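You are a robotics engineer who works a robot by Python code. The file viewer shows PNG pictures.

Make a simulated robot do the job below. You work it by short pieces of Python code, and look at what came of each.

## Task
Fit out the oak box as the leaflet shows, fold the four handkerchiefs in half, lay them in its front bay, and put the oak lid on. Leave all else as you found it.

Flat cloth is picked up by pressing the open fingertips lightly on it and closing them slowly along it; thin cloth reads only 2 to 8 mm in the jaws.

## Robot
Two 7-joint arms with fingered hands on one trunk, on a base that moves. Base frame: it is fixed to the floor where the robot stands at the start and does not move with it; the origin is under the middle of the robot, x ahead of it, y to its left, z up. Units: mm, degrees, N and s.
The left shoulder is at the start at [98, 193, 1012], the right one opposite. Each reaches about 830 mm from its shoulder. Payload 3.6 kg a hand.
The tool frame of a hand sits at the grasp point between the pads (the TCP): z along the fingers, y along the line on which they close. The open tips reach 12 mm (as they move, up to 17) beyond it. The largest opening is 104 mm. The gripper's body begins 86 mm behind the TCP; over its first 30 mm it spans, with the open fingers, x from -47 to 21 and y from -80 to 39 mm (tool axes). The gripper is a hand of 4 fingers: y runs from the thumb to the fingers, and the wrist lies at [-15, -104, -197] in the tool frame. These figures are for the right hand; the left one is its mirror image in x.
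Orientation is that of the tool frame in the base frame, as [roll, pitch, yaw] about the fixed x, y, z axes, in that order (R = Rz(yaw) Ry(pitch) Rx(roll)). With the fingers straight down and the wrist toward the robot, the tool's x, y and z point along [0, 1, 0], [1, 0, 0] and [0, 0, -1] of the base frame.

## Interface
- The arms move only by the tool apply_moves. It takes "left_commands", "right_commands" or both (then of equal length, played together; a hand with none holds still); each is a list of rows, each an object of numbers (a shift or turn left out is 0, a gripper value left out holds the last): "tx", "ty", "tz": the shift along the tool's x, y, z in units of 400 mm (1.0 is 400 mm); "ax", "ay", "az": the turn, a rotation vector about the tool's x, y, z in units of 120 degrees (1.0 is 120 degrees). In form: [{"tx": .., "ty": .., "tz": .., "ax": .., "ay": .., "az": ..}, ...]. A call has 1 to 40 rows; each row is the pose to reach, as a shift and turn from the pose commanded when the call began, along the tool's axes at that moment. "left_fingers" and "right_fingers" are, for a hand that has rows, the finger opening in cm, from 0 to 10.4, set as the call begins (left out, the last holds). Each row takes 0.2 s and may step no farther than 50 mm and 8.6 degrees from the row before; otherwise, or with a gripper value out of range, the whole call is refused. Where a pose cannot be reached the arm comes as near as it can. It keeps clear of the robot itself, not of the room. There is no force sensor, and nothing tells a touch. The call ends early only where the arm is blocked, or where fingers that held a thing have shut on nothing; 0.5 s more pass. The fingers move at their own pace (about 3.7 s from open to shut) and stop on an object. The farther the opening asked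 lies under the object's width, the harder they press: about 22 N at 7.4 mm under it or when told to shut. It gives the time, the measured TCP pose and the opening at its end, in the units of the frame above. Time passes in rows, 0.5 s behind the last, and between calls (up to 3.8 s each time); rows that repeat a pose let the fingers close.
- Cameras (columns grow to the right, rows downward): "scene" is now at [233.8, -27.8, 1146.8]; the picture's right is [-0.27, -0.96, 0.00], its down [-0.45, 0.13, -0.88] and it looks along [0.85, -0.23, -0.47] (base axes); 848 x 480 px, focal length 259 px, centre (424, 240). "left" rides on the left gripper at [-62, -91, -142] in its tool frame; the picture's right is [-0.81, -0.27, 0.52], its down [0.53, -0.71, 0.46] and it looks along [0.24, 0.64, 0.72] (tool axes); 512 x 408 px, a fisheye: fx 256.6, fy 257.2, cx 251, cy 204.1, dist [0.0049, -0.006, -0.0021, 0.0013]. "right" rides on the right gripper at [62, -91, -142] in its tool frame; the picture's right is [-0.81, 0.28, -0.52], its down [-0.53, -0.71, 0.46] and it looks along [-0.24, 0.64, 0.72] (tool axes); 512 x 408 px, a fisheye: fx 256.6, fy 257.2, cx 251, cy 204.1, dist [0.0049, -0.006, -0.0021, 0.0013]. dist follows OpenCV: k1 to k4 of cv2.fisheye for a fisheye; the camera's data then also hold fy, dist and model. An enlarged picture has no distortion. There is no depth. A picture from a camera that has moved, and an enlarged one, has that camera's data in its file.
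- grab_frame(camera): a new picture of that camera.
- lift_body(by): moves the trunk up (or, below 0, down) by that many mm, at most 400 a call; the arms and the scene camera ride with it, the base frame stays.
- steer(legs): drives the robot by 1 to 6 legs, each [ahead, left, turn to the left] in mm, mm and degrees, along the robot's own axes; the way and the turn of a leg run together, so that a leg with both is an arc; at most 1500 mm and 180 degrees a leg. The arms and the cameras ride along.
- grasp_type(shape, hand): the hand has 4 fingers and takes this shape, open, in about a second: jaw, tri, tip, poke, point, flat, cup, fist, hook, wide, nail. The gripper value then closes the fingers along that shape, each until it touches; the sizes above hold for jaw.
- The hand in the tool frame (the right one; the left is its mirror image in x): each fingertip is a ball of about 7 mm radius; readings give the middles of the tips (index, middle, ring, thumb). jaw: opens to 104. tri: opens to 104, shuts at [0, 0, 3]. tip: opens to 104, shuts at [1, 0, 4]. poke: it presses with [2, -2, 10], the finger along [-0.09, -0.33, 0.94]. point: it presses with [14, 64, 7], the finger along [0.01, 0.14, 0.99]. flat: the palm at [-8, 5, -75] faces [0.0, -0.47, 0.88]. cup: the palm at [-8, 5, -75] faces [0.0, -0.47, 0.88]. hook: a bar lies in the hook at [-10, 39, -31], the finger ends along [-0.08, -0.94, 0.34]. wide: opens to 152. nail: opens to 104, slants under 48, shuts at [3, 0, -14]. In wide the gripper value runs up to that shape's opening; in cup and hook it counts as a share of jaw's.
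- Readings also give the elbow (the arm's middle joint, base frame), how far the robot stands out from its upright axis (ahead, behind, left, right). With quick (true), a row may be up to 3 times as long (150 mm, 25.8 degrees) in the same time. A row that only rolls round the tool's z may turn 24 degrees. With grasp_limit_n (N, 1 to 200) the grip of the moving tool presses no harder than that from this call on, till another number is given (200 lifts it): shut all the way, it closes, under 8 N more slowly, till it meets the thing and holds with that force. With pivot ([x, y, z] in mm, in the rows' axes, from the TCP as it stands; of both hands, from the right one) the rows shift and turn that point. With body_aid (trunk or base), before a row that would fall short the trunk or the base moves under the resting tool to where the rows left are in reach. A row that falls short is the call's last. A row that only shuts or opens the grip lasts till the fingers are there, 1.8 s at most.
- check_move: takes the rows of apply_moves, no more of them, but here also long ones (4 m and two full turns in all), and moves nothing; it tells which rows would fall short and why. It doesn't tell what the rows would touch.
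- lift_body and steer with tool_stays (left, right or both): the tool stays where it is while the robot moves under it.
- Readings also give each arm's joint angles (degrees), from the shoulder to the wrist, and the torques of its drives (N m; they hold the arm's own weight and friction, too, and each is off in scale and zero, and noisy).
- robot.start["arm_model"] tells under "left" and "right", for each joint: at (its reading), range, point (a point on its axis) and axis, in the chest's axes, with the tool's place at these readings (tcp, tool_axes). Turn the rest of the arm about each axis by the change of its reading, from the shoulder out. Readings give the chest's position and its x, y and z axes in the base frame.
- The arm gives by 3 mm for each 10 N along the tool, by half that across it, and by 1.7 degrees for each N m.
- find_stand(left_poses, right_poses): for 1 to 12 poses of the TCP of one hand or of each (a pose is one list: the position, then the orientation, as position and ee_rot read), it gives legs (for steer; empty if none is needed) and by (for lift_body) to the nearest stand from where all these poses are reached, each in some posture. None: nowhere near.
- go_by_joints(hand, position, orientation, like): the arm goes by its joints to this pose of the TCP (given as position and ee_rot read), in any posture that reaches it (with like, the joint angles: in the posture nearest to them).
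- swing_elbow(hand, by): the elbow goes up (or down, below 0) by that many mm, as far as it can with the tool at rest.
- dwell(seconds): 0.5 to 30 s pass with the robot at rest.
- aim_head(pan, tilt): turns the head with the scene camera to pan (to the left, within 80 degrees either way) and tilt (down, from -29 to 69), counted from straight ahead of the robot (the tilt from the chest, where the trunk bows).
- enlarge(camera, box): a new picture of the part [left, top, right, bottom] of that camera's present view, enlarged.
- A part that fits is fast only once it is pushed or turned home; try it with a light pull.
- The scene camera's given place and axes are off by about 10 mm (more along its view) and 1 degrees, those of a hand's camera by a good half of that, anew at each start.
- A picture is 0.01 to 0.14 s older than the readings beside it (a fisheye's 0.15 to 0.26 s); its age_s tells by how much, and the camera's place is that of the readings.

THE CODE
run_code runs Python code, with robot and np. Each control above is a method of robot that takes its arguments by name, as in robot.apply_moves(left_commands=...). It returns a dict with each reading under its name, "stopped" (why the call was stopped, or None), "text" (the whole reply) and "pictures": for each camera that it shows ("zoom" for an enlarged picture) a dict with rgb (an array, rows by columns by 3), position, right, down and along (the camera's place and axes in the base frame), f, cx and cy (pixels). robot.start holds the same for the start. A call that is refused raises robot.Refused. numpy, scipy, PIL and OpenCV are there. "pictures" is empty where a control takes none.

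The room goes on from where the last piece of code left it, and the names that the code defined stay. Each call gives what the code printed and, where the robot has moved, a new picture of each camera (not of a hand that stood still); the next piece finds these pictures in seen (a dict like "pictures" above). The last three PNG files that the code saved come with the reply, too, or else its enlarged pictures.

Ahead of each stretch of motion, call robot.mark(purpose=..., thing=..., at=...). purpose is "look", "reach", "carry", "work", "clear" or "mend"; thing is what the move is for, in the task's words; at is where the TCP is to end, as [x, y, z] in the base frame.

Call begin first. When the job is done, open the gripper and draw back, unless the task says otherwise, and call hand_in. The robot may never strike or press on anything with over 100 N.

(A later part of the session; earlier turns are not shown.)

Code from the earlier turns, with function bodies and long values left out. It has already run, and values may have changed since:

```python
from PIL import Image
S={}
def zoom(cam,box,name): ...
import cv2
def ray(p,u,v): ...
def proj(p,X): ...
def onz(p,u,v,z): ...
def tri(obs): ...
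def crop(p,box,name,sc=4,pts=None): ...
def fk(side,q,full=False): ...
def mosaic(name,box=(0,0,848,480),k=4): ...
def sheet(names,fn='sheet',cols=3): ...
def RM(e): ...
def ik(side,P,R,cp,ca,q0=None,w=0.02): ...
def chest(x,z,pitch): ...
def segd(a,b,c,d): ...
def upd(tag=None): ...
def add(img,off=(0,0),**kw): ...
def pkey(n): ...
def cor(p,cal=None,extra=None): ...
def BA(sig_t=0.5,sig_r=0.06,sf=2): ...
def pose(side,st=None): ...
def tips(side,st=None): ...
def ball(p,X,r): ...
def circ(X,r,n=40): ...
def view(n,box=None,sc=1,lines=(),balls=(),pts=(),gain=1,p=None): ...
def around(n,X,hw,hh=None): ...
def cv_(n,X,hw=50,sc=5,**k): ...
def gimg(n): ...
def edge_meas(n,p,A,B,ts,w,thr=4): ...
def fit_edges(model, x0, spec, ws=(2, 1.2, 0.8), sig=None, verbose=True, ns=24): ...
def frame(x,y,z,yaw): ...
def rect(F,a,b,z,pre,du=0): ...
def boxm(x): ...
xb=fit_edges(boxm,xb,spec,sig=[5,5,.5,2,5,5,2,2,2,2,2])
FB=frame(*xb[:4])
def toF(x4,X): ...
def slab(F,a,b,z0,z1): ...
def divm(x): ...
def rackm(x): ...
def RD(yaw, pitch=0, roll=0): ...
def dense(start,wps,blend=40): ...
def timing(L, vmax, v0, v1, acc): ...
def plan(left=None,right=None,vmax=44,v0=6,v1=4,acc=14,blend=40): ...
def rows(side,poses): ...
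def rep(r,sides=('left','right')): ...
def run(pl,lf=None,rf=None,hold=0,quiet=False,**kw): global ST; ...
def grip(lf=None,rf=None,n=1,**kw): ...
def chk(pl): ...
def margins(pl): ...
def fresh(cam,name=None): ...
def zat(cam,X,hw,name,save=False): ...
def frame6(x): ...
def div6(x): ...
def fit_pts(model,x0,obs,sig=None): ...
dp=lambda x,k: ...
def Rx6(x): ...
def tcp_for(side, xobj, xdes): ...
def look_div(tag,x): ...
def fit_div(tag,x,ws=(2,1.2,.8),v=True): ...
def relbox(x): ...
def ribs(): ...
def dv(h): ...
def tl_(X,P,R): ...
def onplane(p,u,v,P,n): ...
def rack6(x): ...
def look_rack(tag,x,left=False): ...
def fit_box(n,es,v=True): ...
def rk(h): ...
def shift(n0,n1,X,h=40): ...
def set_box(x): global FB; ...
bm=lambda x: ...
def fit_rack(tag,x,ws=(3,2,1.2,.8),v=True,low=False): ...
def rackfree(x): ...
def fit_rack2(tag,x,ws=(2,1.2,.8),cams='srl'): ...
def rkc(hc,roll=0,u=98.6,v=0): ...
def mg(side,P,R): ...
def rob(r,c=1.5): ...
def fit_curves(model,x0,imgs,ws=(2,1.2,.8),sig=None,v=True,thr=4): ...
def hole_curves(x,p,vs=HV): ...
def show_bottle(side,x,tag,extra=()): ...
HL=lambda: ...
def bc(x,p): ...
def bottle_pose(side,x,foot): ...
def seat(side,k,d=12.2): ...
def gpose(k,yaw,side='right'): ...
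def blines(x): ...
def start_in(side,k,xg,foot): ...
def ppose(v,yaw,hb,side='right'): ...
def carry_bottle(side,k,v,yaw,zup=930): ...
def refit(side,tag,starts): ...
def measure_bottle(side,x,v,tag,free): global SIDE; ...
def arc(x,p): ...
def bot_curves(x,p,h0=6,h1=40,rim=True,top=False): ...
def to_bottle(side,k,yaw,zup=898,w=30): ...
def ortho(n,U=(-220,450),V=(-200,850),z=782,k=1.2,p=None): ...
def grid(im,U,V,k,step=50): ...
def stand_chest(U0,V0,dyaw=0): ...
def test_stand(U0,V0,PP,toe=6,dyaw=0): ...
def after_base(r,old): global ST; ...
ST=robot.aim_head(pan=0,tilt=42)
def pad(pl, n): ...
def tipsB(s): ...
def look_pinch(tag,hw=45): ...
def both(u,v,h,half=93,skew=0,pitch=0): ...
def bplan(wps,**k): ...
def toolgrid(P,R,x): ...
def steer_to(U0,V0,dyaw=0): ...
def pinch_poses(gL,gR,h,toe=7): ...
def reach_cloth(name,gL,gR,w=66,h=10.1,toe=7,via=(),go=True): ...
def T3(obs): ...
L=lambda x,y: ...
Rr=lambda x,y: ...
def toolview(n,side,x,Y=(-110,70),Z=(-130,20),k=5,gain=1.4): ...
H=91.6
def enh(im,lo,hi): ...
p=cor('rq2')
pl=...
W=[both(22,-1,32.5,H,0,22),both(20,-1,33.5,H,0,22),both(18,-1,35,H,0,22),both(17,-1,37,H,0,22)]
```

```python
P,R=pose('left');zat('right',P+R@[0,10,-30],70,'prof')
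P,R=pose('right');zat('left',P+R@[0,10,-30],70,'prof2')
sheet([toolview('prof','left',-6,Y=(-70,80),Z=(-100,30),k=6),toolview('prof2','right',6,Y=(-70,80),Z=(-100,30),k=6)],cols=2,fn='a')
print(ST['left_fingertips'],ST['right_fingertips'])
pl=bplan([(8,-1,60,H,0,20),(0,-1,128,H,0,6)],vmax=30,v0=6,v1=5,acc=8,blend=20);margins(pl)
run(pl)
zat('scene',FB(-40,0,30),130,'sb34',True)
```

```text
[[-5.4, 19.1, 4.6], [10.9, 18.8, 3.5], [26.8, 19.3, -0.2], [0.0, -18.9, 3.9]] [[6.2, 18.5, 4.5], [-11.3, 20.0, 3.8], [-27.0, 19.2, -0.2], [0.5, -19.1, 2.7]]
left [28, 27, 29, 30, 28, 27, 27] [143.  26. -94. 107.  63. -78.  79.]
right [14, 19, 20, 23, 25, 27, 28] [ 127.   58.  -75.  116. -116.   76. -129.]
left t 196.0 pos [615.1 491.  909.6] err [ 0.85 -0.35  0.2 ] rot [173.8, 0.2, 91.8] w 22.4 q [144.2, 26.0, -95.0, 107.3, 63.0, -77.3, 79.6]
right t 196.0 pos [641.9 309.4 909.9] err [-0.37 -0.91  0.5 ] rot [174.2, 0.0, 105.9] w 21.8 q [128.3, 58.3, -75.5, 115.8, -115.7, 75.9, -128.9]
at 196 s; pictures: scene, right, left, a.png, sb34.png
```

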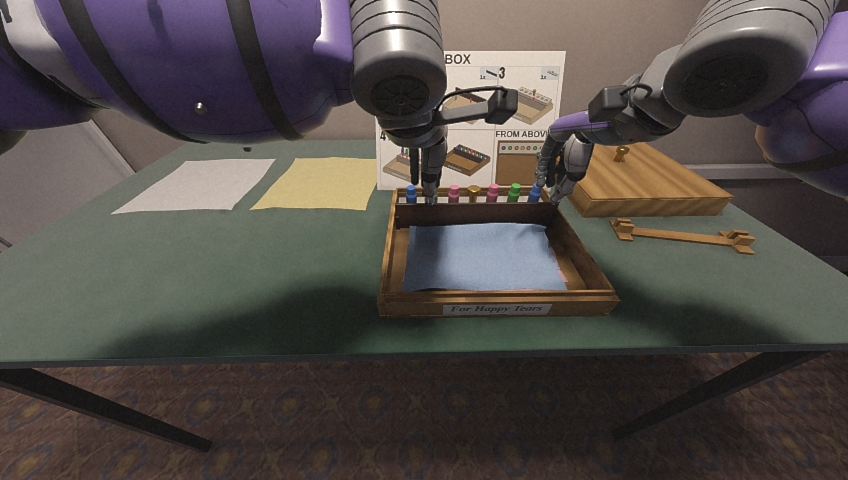

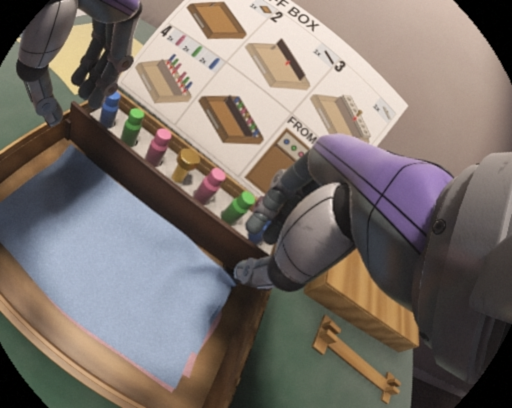

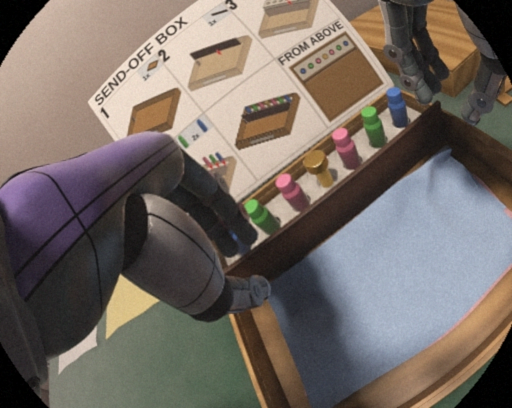

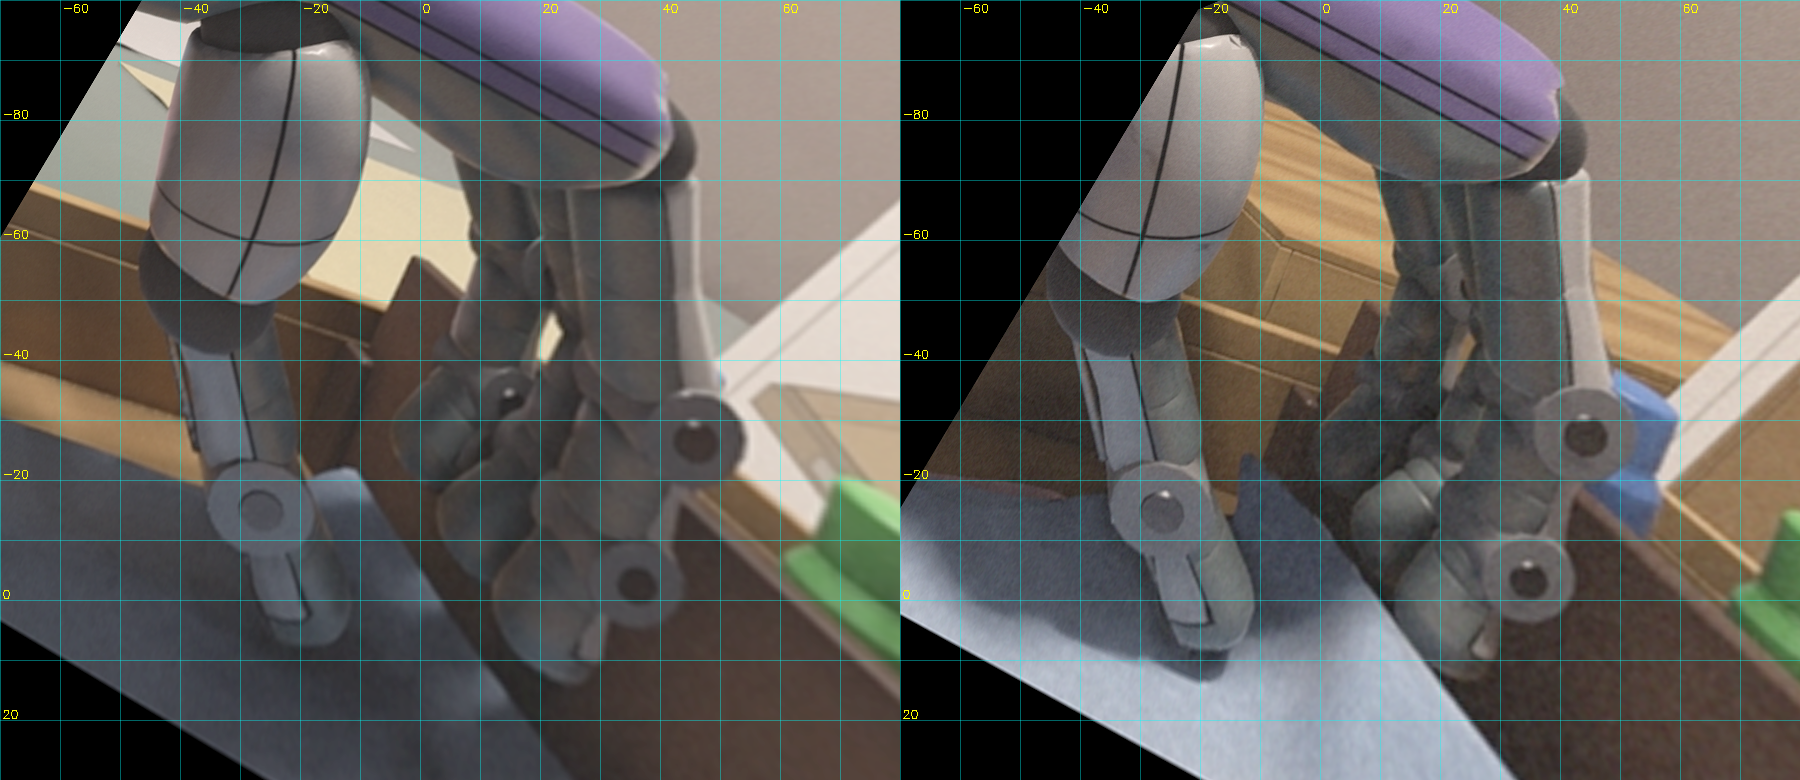

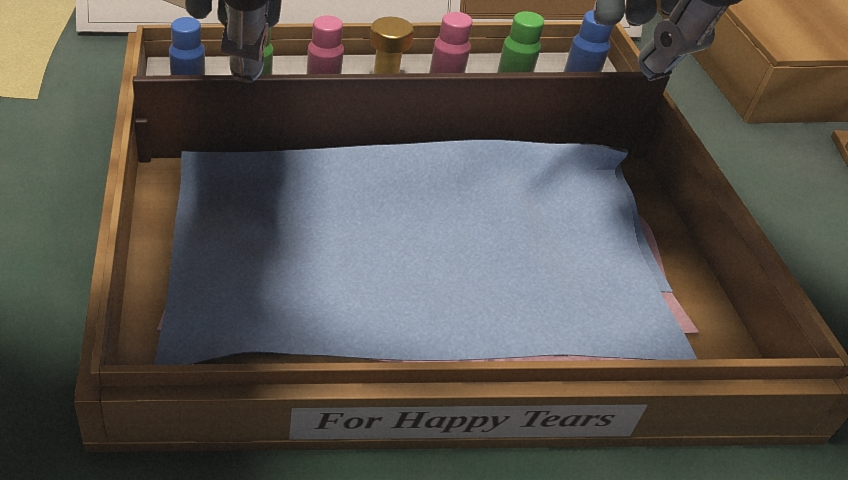

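```python
zat('right',FB(-40,-110,15),60,'rq');zat('left',FB(-50,110,15),70,'lq');zat('scene',FB(-40,-125,15),70,'sq');zat('scene',FB(-40,125,15),70,'sq2')
sheet([view('lq',gain=1.5,sc=1.6),view('rq',gain=1.5,sc=1.6)],cols=2,fn='a');sheet([view('sq2',gain=1.5),view('sq',gain=1.5)],cols=2,fn='b')
U=(-160,80);V=(-180,180)
Image.fromarray(grid(ortho('sb34',U,V,z=xb[2]+14,k=4),U,V,4,step=20)).save('c.png')
```

```text
at 196 s; pictures: a.png, b.png, c.png
```

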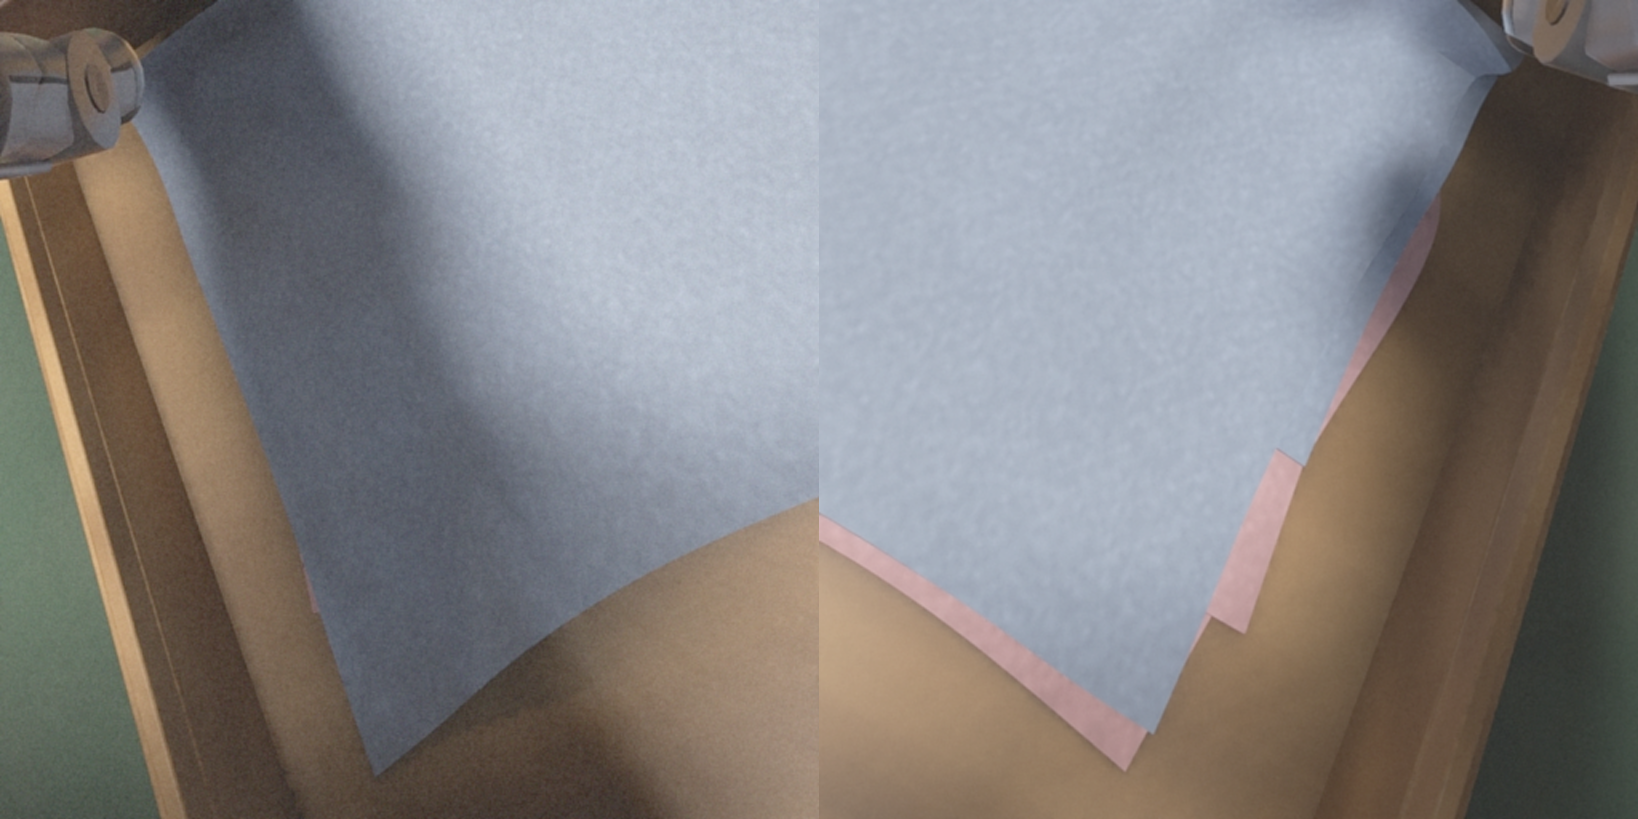

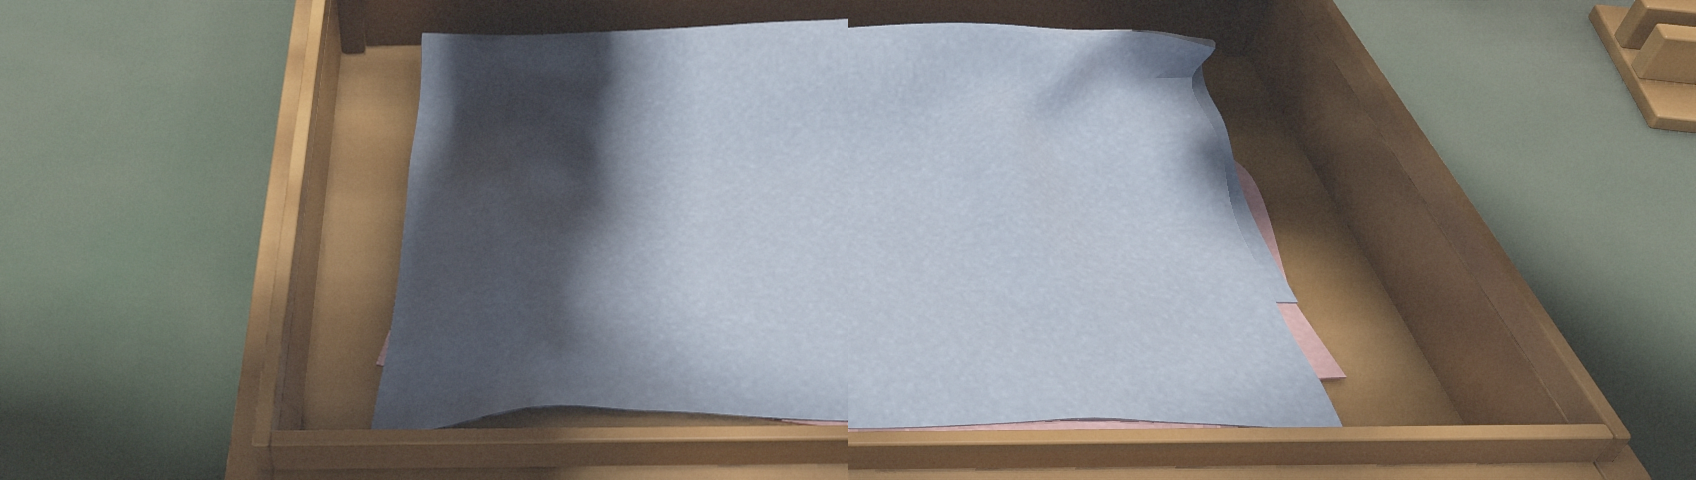

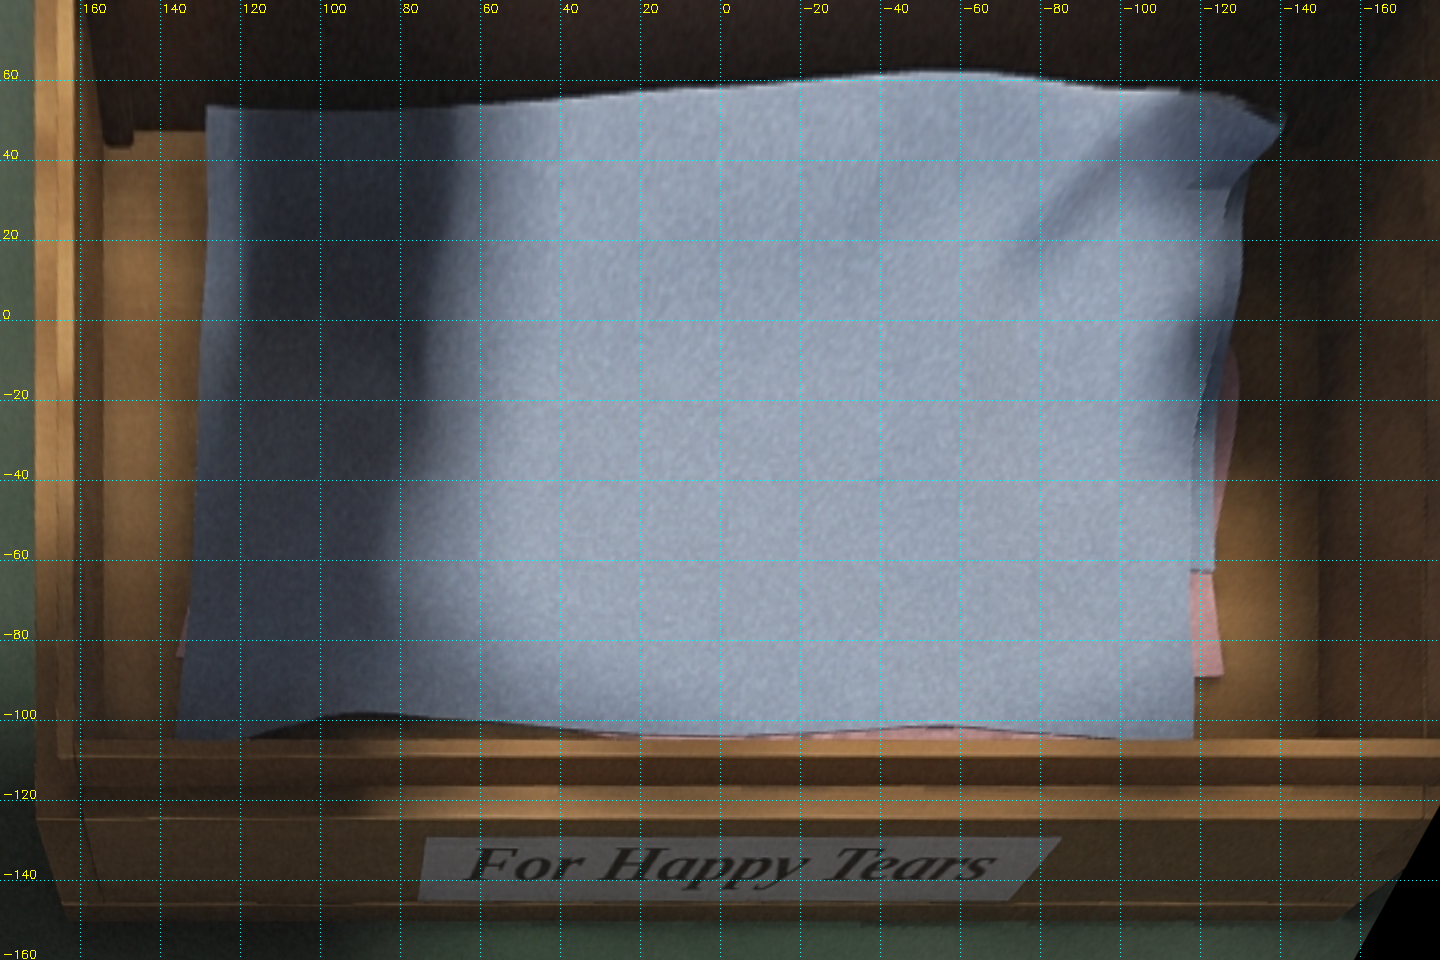

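```python
mosaic('sbm',(370,170,640,330),k=6) if False else None
zat('scene',FB(-50,0,30),140,'sbx');zat('right',FB(-60,-40,30),130,'rbx');zat('left',FB(-60,40,30),130,'lbx')
x0=[xb[0]+4,xb[1]+.6,xb[3]]
x=fit_edges(bm,x0,{'sbx':['lF','wF','iF',('iL',.05,.6),('iR',.05,.6),('wL',.05,.6),('wR',.05,.6)]},ws=(3,2,1))
print(x,np.round(toF(xb,np.r_[x[:2],781.4]),1))
M=bm(x)
sheet([view('lbx',sc=1.6,gain=1.4,lines=[M[k] for k in M if k[0] in 'il']),view('rbx',sc=1.6,gain=1.4,lines=[M[k] for k in M if k[0] in 'il'])],cols=2,fn='a')
Image.fromarray(view('sbx',sc=2,gain=1.4,lines=[M[k] for k in M if k[0] in 'ilw'])).save('b.png')
```

```text
sbx:lF n24 0.01/0.06 | sbx:wF n24 -0.03/0.04 | sbx:iF n22 0.01/0.07 | sbx:iL n24 0.06/0.04 | sbx:iR n8 0.50/0.16 | sbx:wL n24 -0.05/0.04 | sbx:wR n22 -1.45/0.06 | 
[632.69 402.59   8.79] [4.6 0.1 0. ]
at 196 s; pictures: a.png, b.png
```

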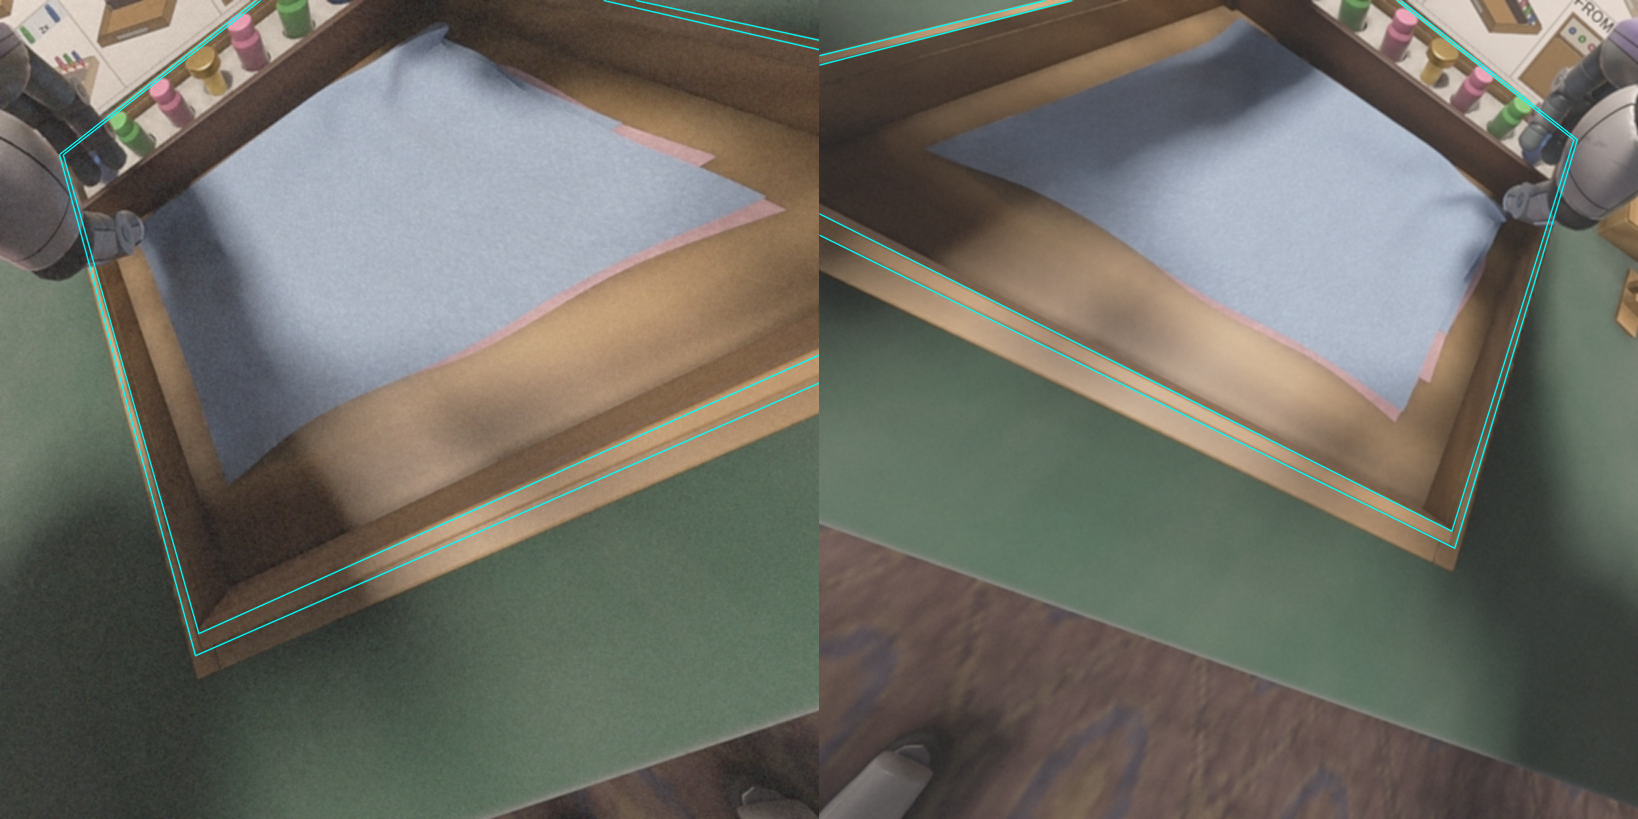

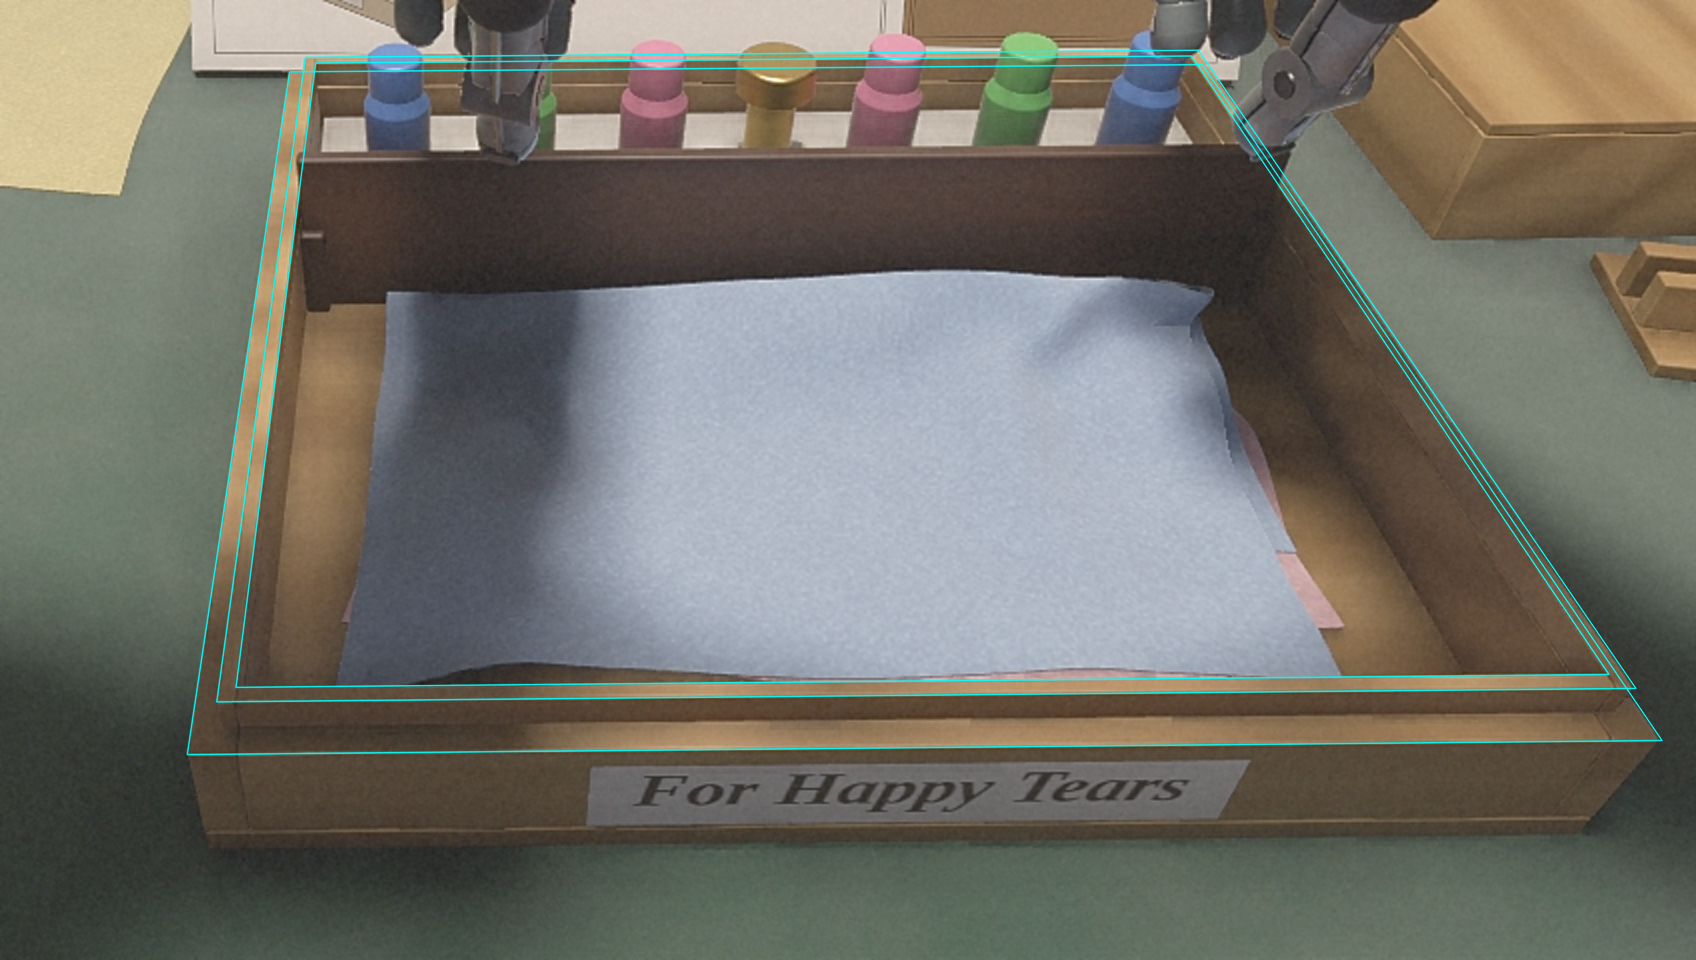

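```python
set_box([632.69,402.59,8.79])
l=lambda x,y:('lbx',x/1.6,y/1.6);r=lambda x,y:('rbx',(x-819)/1.6,y/1.6);s_=lambda x,y:('sbx',x/2,y/2)
rq=lambda x,y:('rq',(x-819)/1.6,y/1.6);lq=lambda x,y:('lq',x/1.6,y/1.6)
print('blue top R',T3([l(766,196),rq(1154,734)]))
print('pink bot R',T3([l(786,210),rq(1126,771)]))
print('pink top R',T3([l(715,157),rq(1245,633),s_(1343,627)]))
print('blue bot R',T3([l(624,123),rq(1304,466),s_(1296,552)]))
print('blue top L',T3([lq(376,776),r(927,148)]))
print('crease L',T3([r(1240,18),s_(387,292)]))
print('crease R',T3([l(447,24),s_(1214,290)]))
# crease silhouette: intersect rays with planes U=const
for (x_,y_) in[(500,293),(700,284),(940,269),(1100,277)]:
    o,d=ray(cor('sbx'),x_/2,y_/2);o_=toF(xb,o);d_=toF(xb,o+d)-o_
    out=[]
    for Uc in(30,35,40,45,50):
        X=o_+d_*((Uc-o_[0])/d_[0]);out.append((Uc,round(X[1]),round(X[2]),tuple((proj(cor('rbx'),FB(*X))*1.6+[819,0]).round())))
    print(out)
```

```text
blue top R (array([-105.5, -123.6,    6.8]), [0.6, 0.6])
pink bot R (array([-111. , -122.1,    6. ]), [0.5, 0.5])
pink top R (array([ -88.4, -130.4,    7.5]), [0.4, 0.7, 0.5])
blue bot R (array([ -62.6, -127.7,    8.7]), [0.6, 0.4, 0.5])
blue top L (array([-106.4,  138.5,    6. ]), [0.1, 0.1])
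crease L (array([ 34.6, 127.5,  25.2]), [0.2, 0.2])
crease R (array([  21.8, -127. ,   33.8]), [0.1, 0.1])
[(30, 92, 28, (np.float64(1278.0), np.float64(48.0))), (35, 92, 24, (np.float64(1283.0), np.float64(49.0))), (40, 92, 20, (np.float64(1288.0), np.float64(49.0))), (45, 92, 16, (np.float64(1293.0), np.float64(50.0))), (50, 92, 12, (np.float64(1298.0), np.float64(50.0)))]
[(30, 30, 31, (np.float64(1350.0), np.float64(97.0))), (35, 29, 27, (np.float64(1355.0), np.float64(97.0))), (40, 28, 23, (np.float64(1359.0), np.float64(97.0))), (45, 27, 19, (np.float64(1363.0), np.float64(97.0))), (50, 26, 15, (np.float64(1367.0), np.float64(97.0)))]
[(30, -44, 36, (np.float64(1432.0), np.float64(151.0))), (35, -46, 32, (np.float64(1435.0), np.float64(150.0))), (40, -48, 29, (np.float64(1438.0), np.float64(149.0))), (45, -50, 25, (np.float64(1441.0), np.float64(149.0))), (50, -52, 21, (np.float64(1444.0), np.float64(148.0)))]
[(30, -95, 33, (np.float64(1480.0), np.float64(189.0))), (35, -97, 29, (np.float64(1483.0), np.float64(188.0))), (40, -100, 25, (np.float64(1486.0), np.float64(187.0))), (45, -102, 21, (np.float64(1488.0), np.float64(186.0))), (50, -105, 17, (np.float64(1491.0), np.float64(185.0)))]
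at 196 s; pictures: none, as the robot has not moved
```

```python
zat('left',FB(15,-125,22),32,'le');zat('scene',FB(10,-125,22),40,'se');zat('right',FB(20,127,20),32,'re');zat('right',FB(5,-127,20),42,'re2')
sheet([view('le',gain=1.6,sc=1.3),view('re',gain=1.6,sc=1.3),view('re2',gain=1.6,sc=1.3)],cols=3,fn='a');Image.fromarray(view('se',gain=1.6,sc=1.5)).save('b.png')
print(list(S.keys())[-90:])
```

```text
['rp35', 'm35', 'l35', 'r35', 'sl36', 'sr36', 'lp36', 'lo36', 'rp36', 'ro36', 'sl37', 'sr37', 'lp37', 'lo37', 'rp37', 'ro37', 'sl38', 'sr38', 'lp38', 'lo38', 'rp38', 'ro38', 'sl39', 'sr39', 'lp39', 'lo39', 'rp39', 'ro39', 'm40', 'l40', 'r40', 's41', 'l41', 'r41', 'm42', 'm43', 'l43', 'r43', 'm44', 'sl45', 'sr45', 'lp45', 'lo45', 'rp45', 'ro45', 'm45', 'l45', 'r45', 'sl46', 'sr46', 'lp46', 'lo46', 'rp46', 'ro46', 'sl47', 'sr47', 'lp47', 'lo47', 'rp47', 'ro47', 'slb110', 'srb110', 'lpb110', 'lob110', 'rpb110', 'rob110', 'sb208', 'lb208', 'rb208', 'sbh', 'lbh', 'rbh', 'prof', 'prof2', 'sbx', 'sb160', 'rq', 'lq', 'sq', 'rq2', 'sq2', 'sb32', 'sb33', 'sb34', 'rbx', 'lbx', 'le', 'se', 're', 're2']
at 196 s; pictures: a.png, b.png
```

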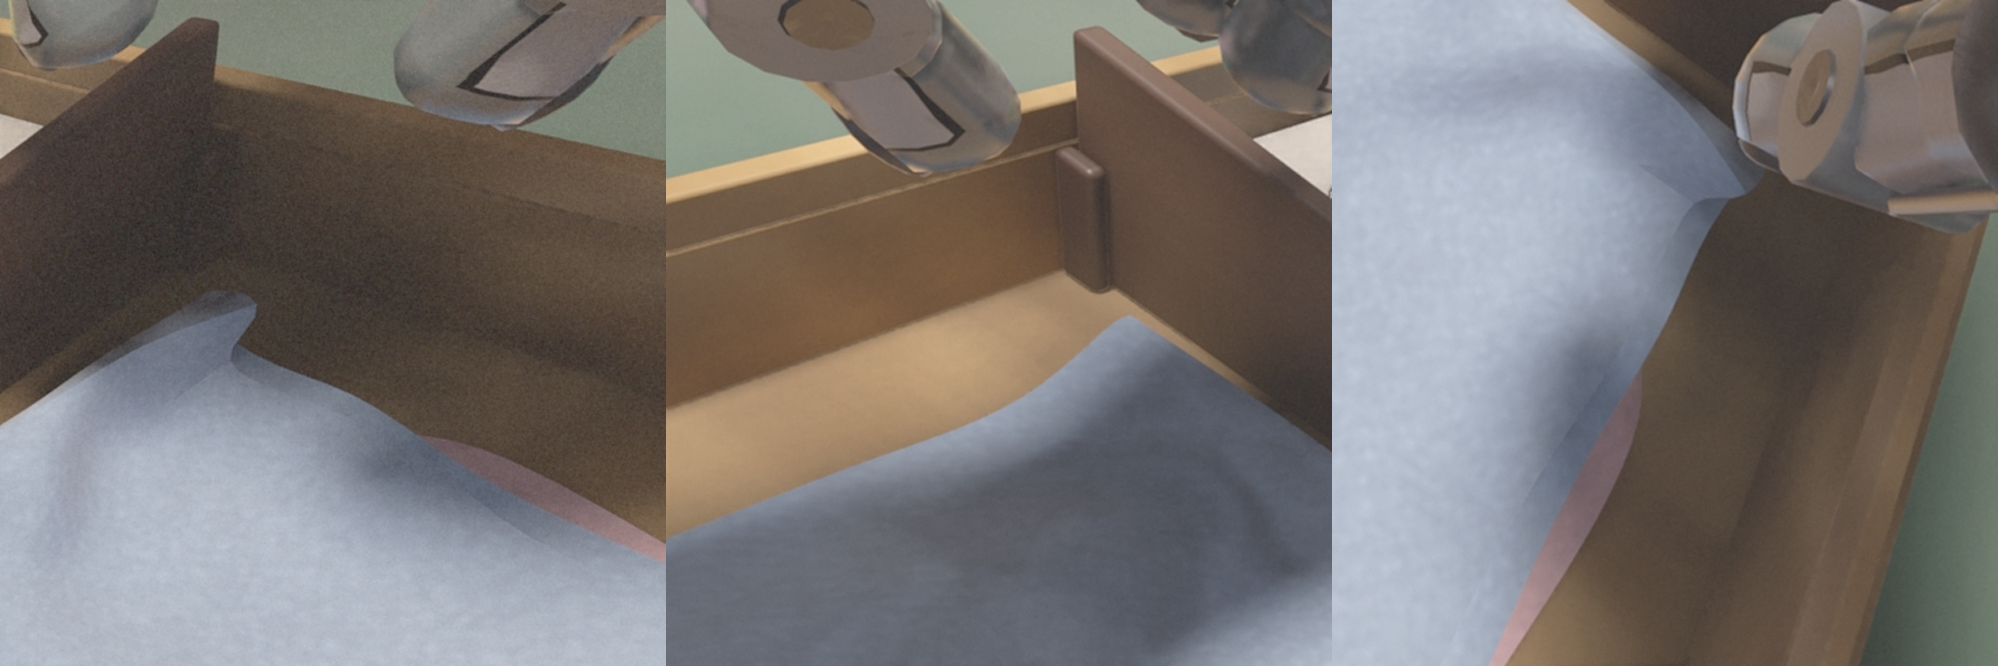

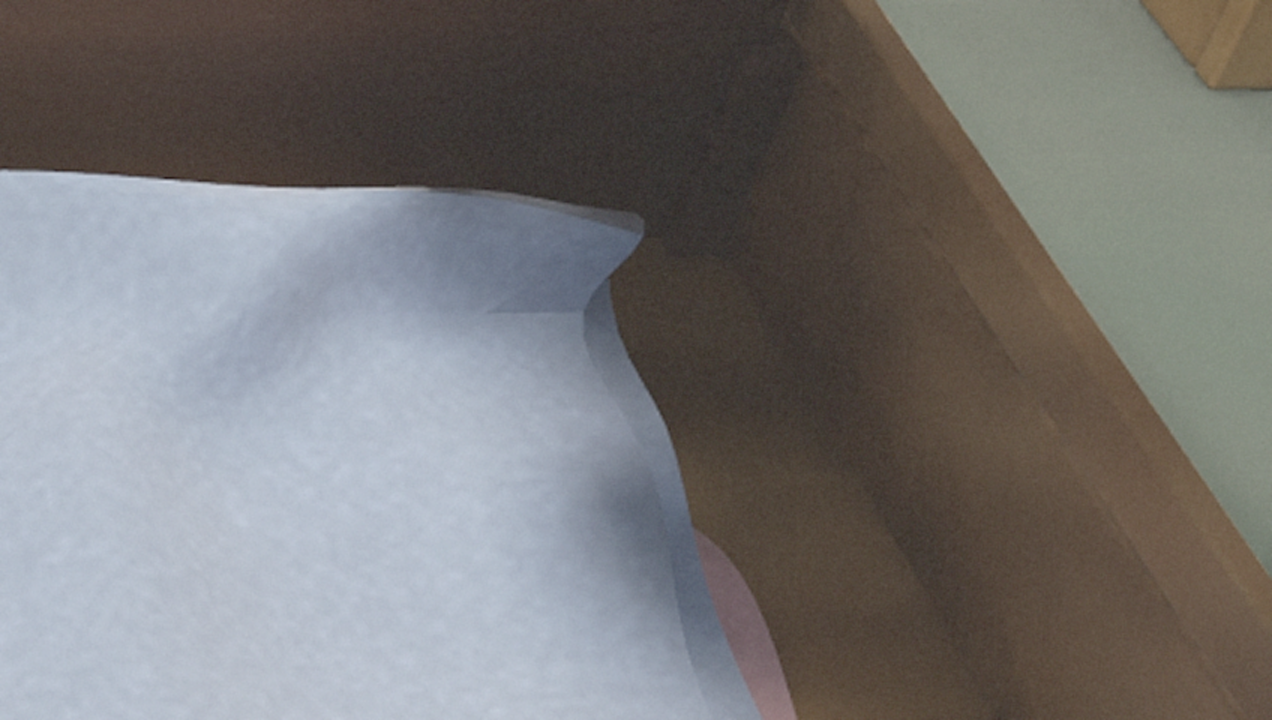

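```python
for n in ['m40','l40','r40','s41','l41','r41','m42','m43','l43','r43','m44','m45','l45','r45']:print(n,S[n]['rgb'].shape,np.round(toF(xb,np.array(S[n]['position']))))
sheet([view('l43',gain=1.5,sc=1.7),view('r43',gain=1.5,sc=1.7)],cols=2,fn='a')
im=view('m43',gain=1.3);k=min(1,1900/im.shape[1]);Image.fromarray(cv2.resize(im,None,fx=k,fy=k,interpolation=cv2.INTER_AREA)).save('b.png');print(k)
im=view('m40',gain=1.3);k=min(1,1900/im.shape[1]);Image.fromarray(cv2.resize(im,None,fx=k,fy=k,interpolation=cv2.INTER_AREA)).save('c.png');print(k)
```

```text
m40 (960, 1696, 3) [-340.  175.  341.]
l40 (408, 512, 3) [-143.  389.  337.]
r40 (408, 512, 3) [-141.  306.  337.]
s41 (480, 848, 3) [-340.  175.  341.]
l41 (408, 512, 3) [-222.   38.  295.]
r41 (408, 512, 3) [-221.  -45.  295.]
m42 (960, 1696, 3) [-340.  175.  342.]
m43 (960, 1696, 3) [-340.  175.  342.]
l43 (408, 512, 3) [-114.   39.  255.]
r43 (408, 512, 3) [-115.  -45.  255.]
m44 (960, 1696, 3) [-341.  524.  342.]
m45 (960, 1696, 3) [-342.  523.  346.]
l45 (408, 512, 3) [-140.  701.  154.]
r45 (408, 512, 3) [-144.  621.  153.]
1
1
at 196 s; pictures: a.png, b.png, c.png
```

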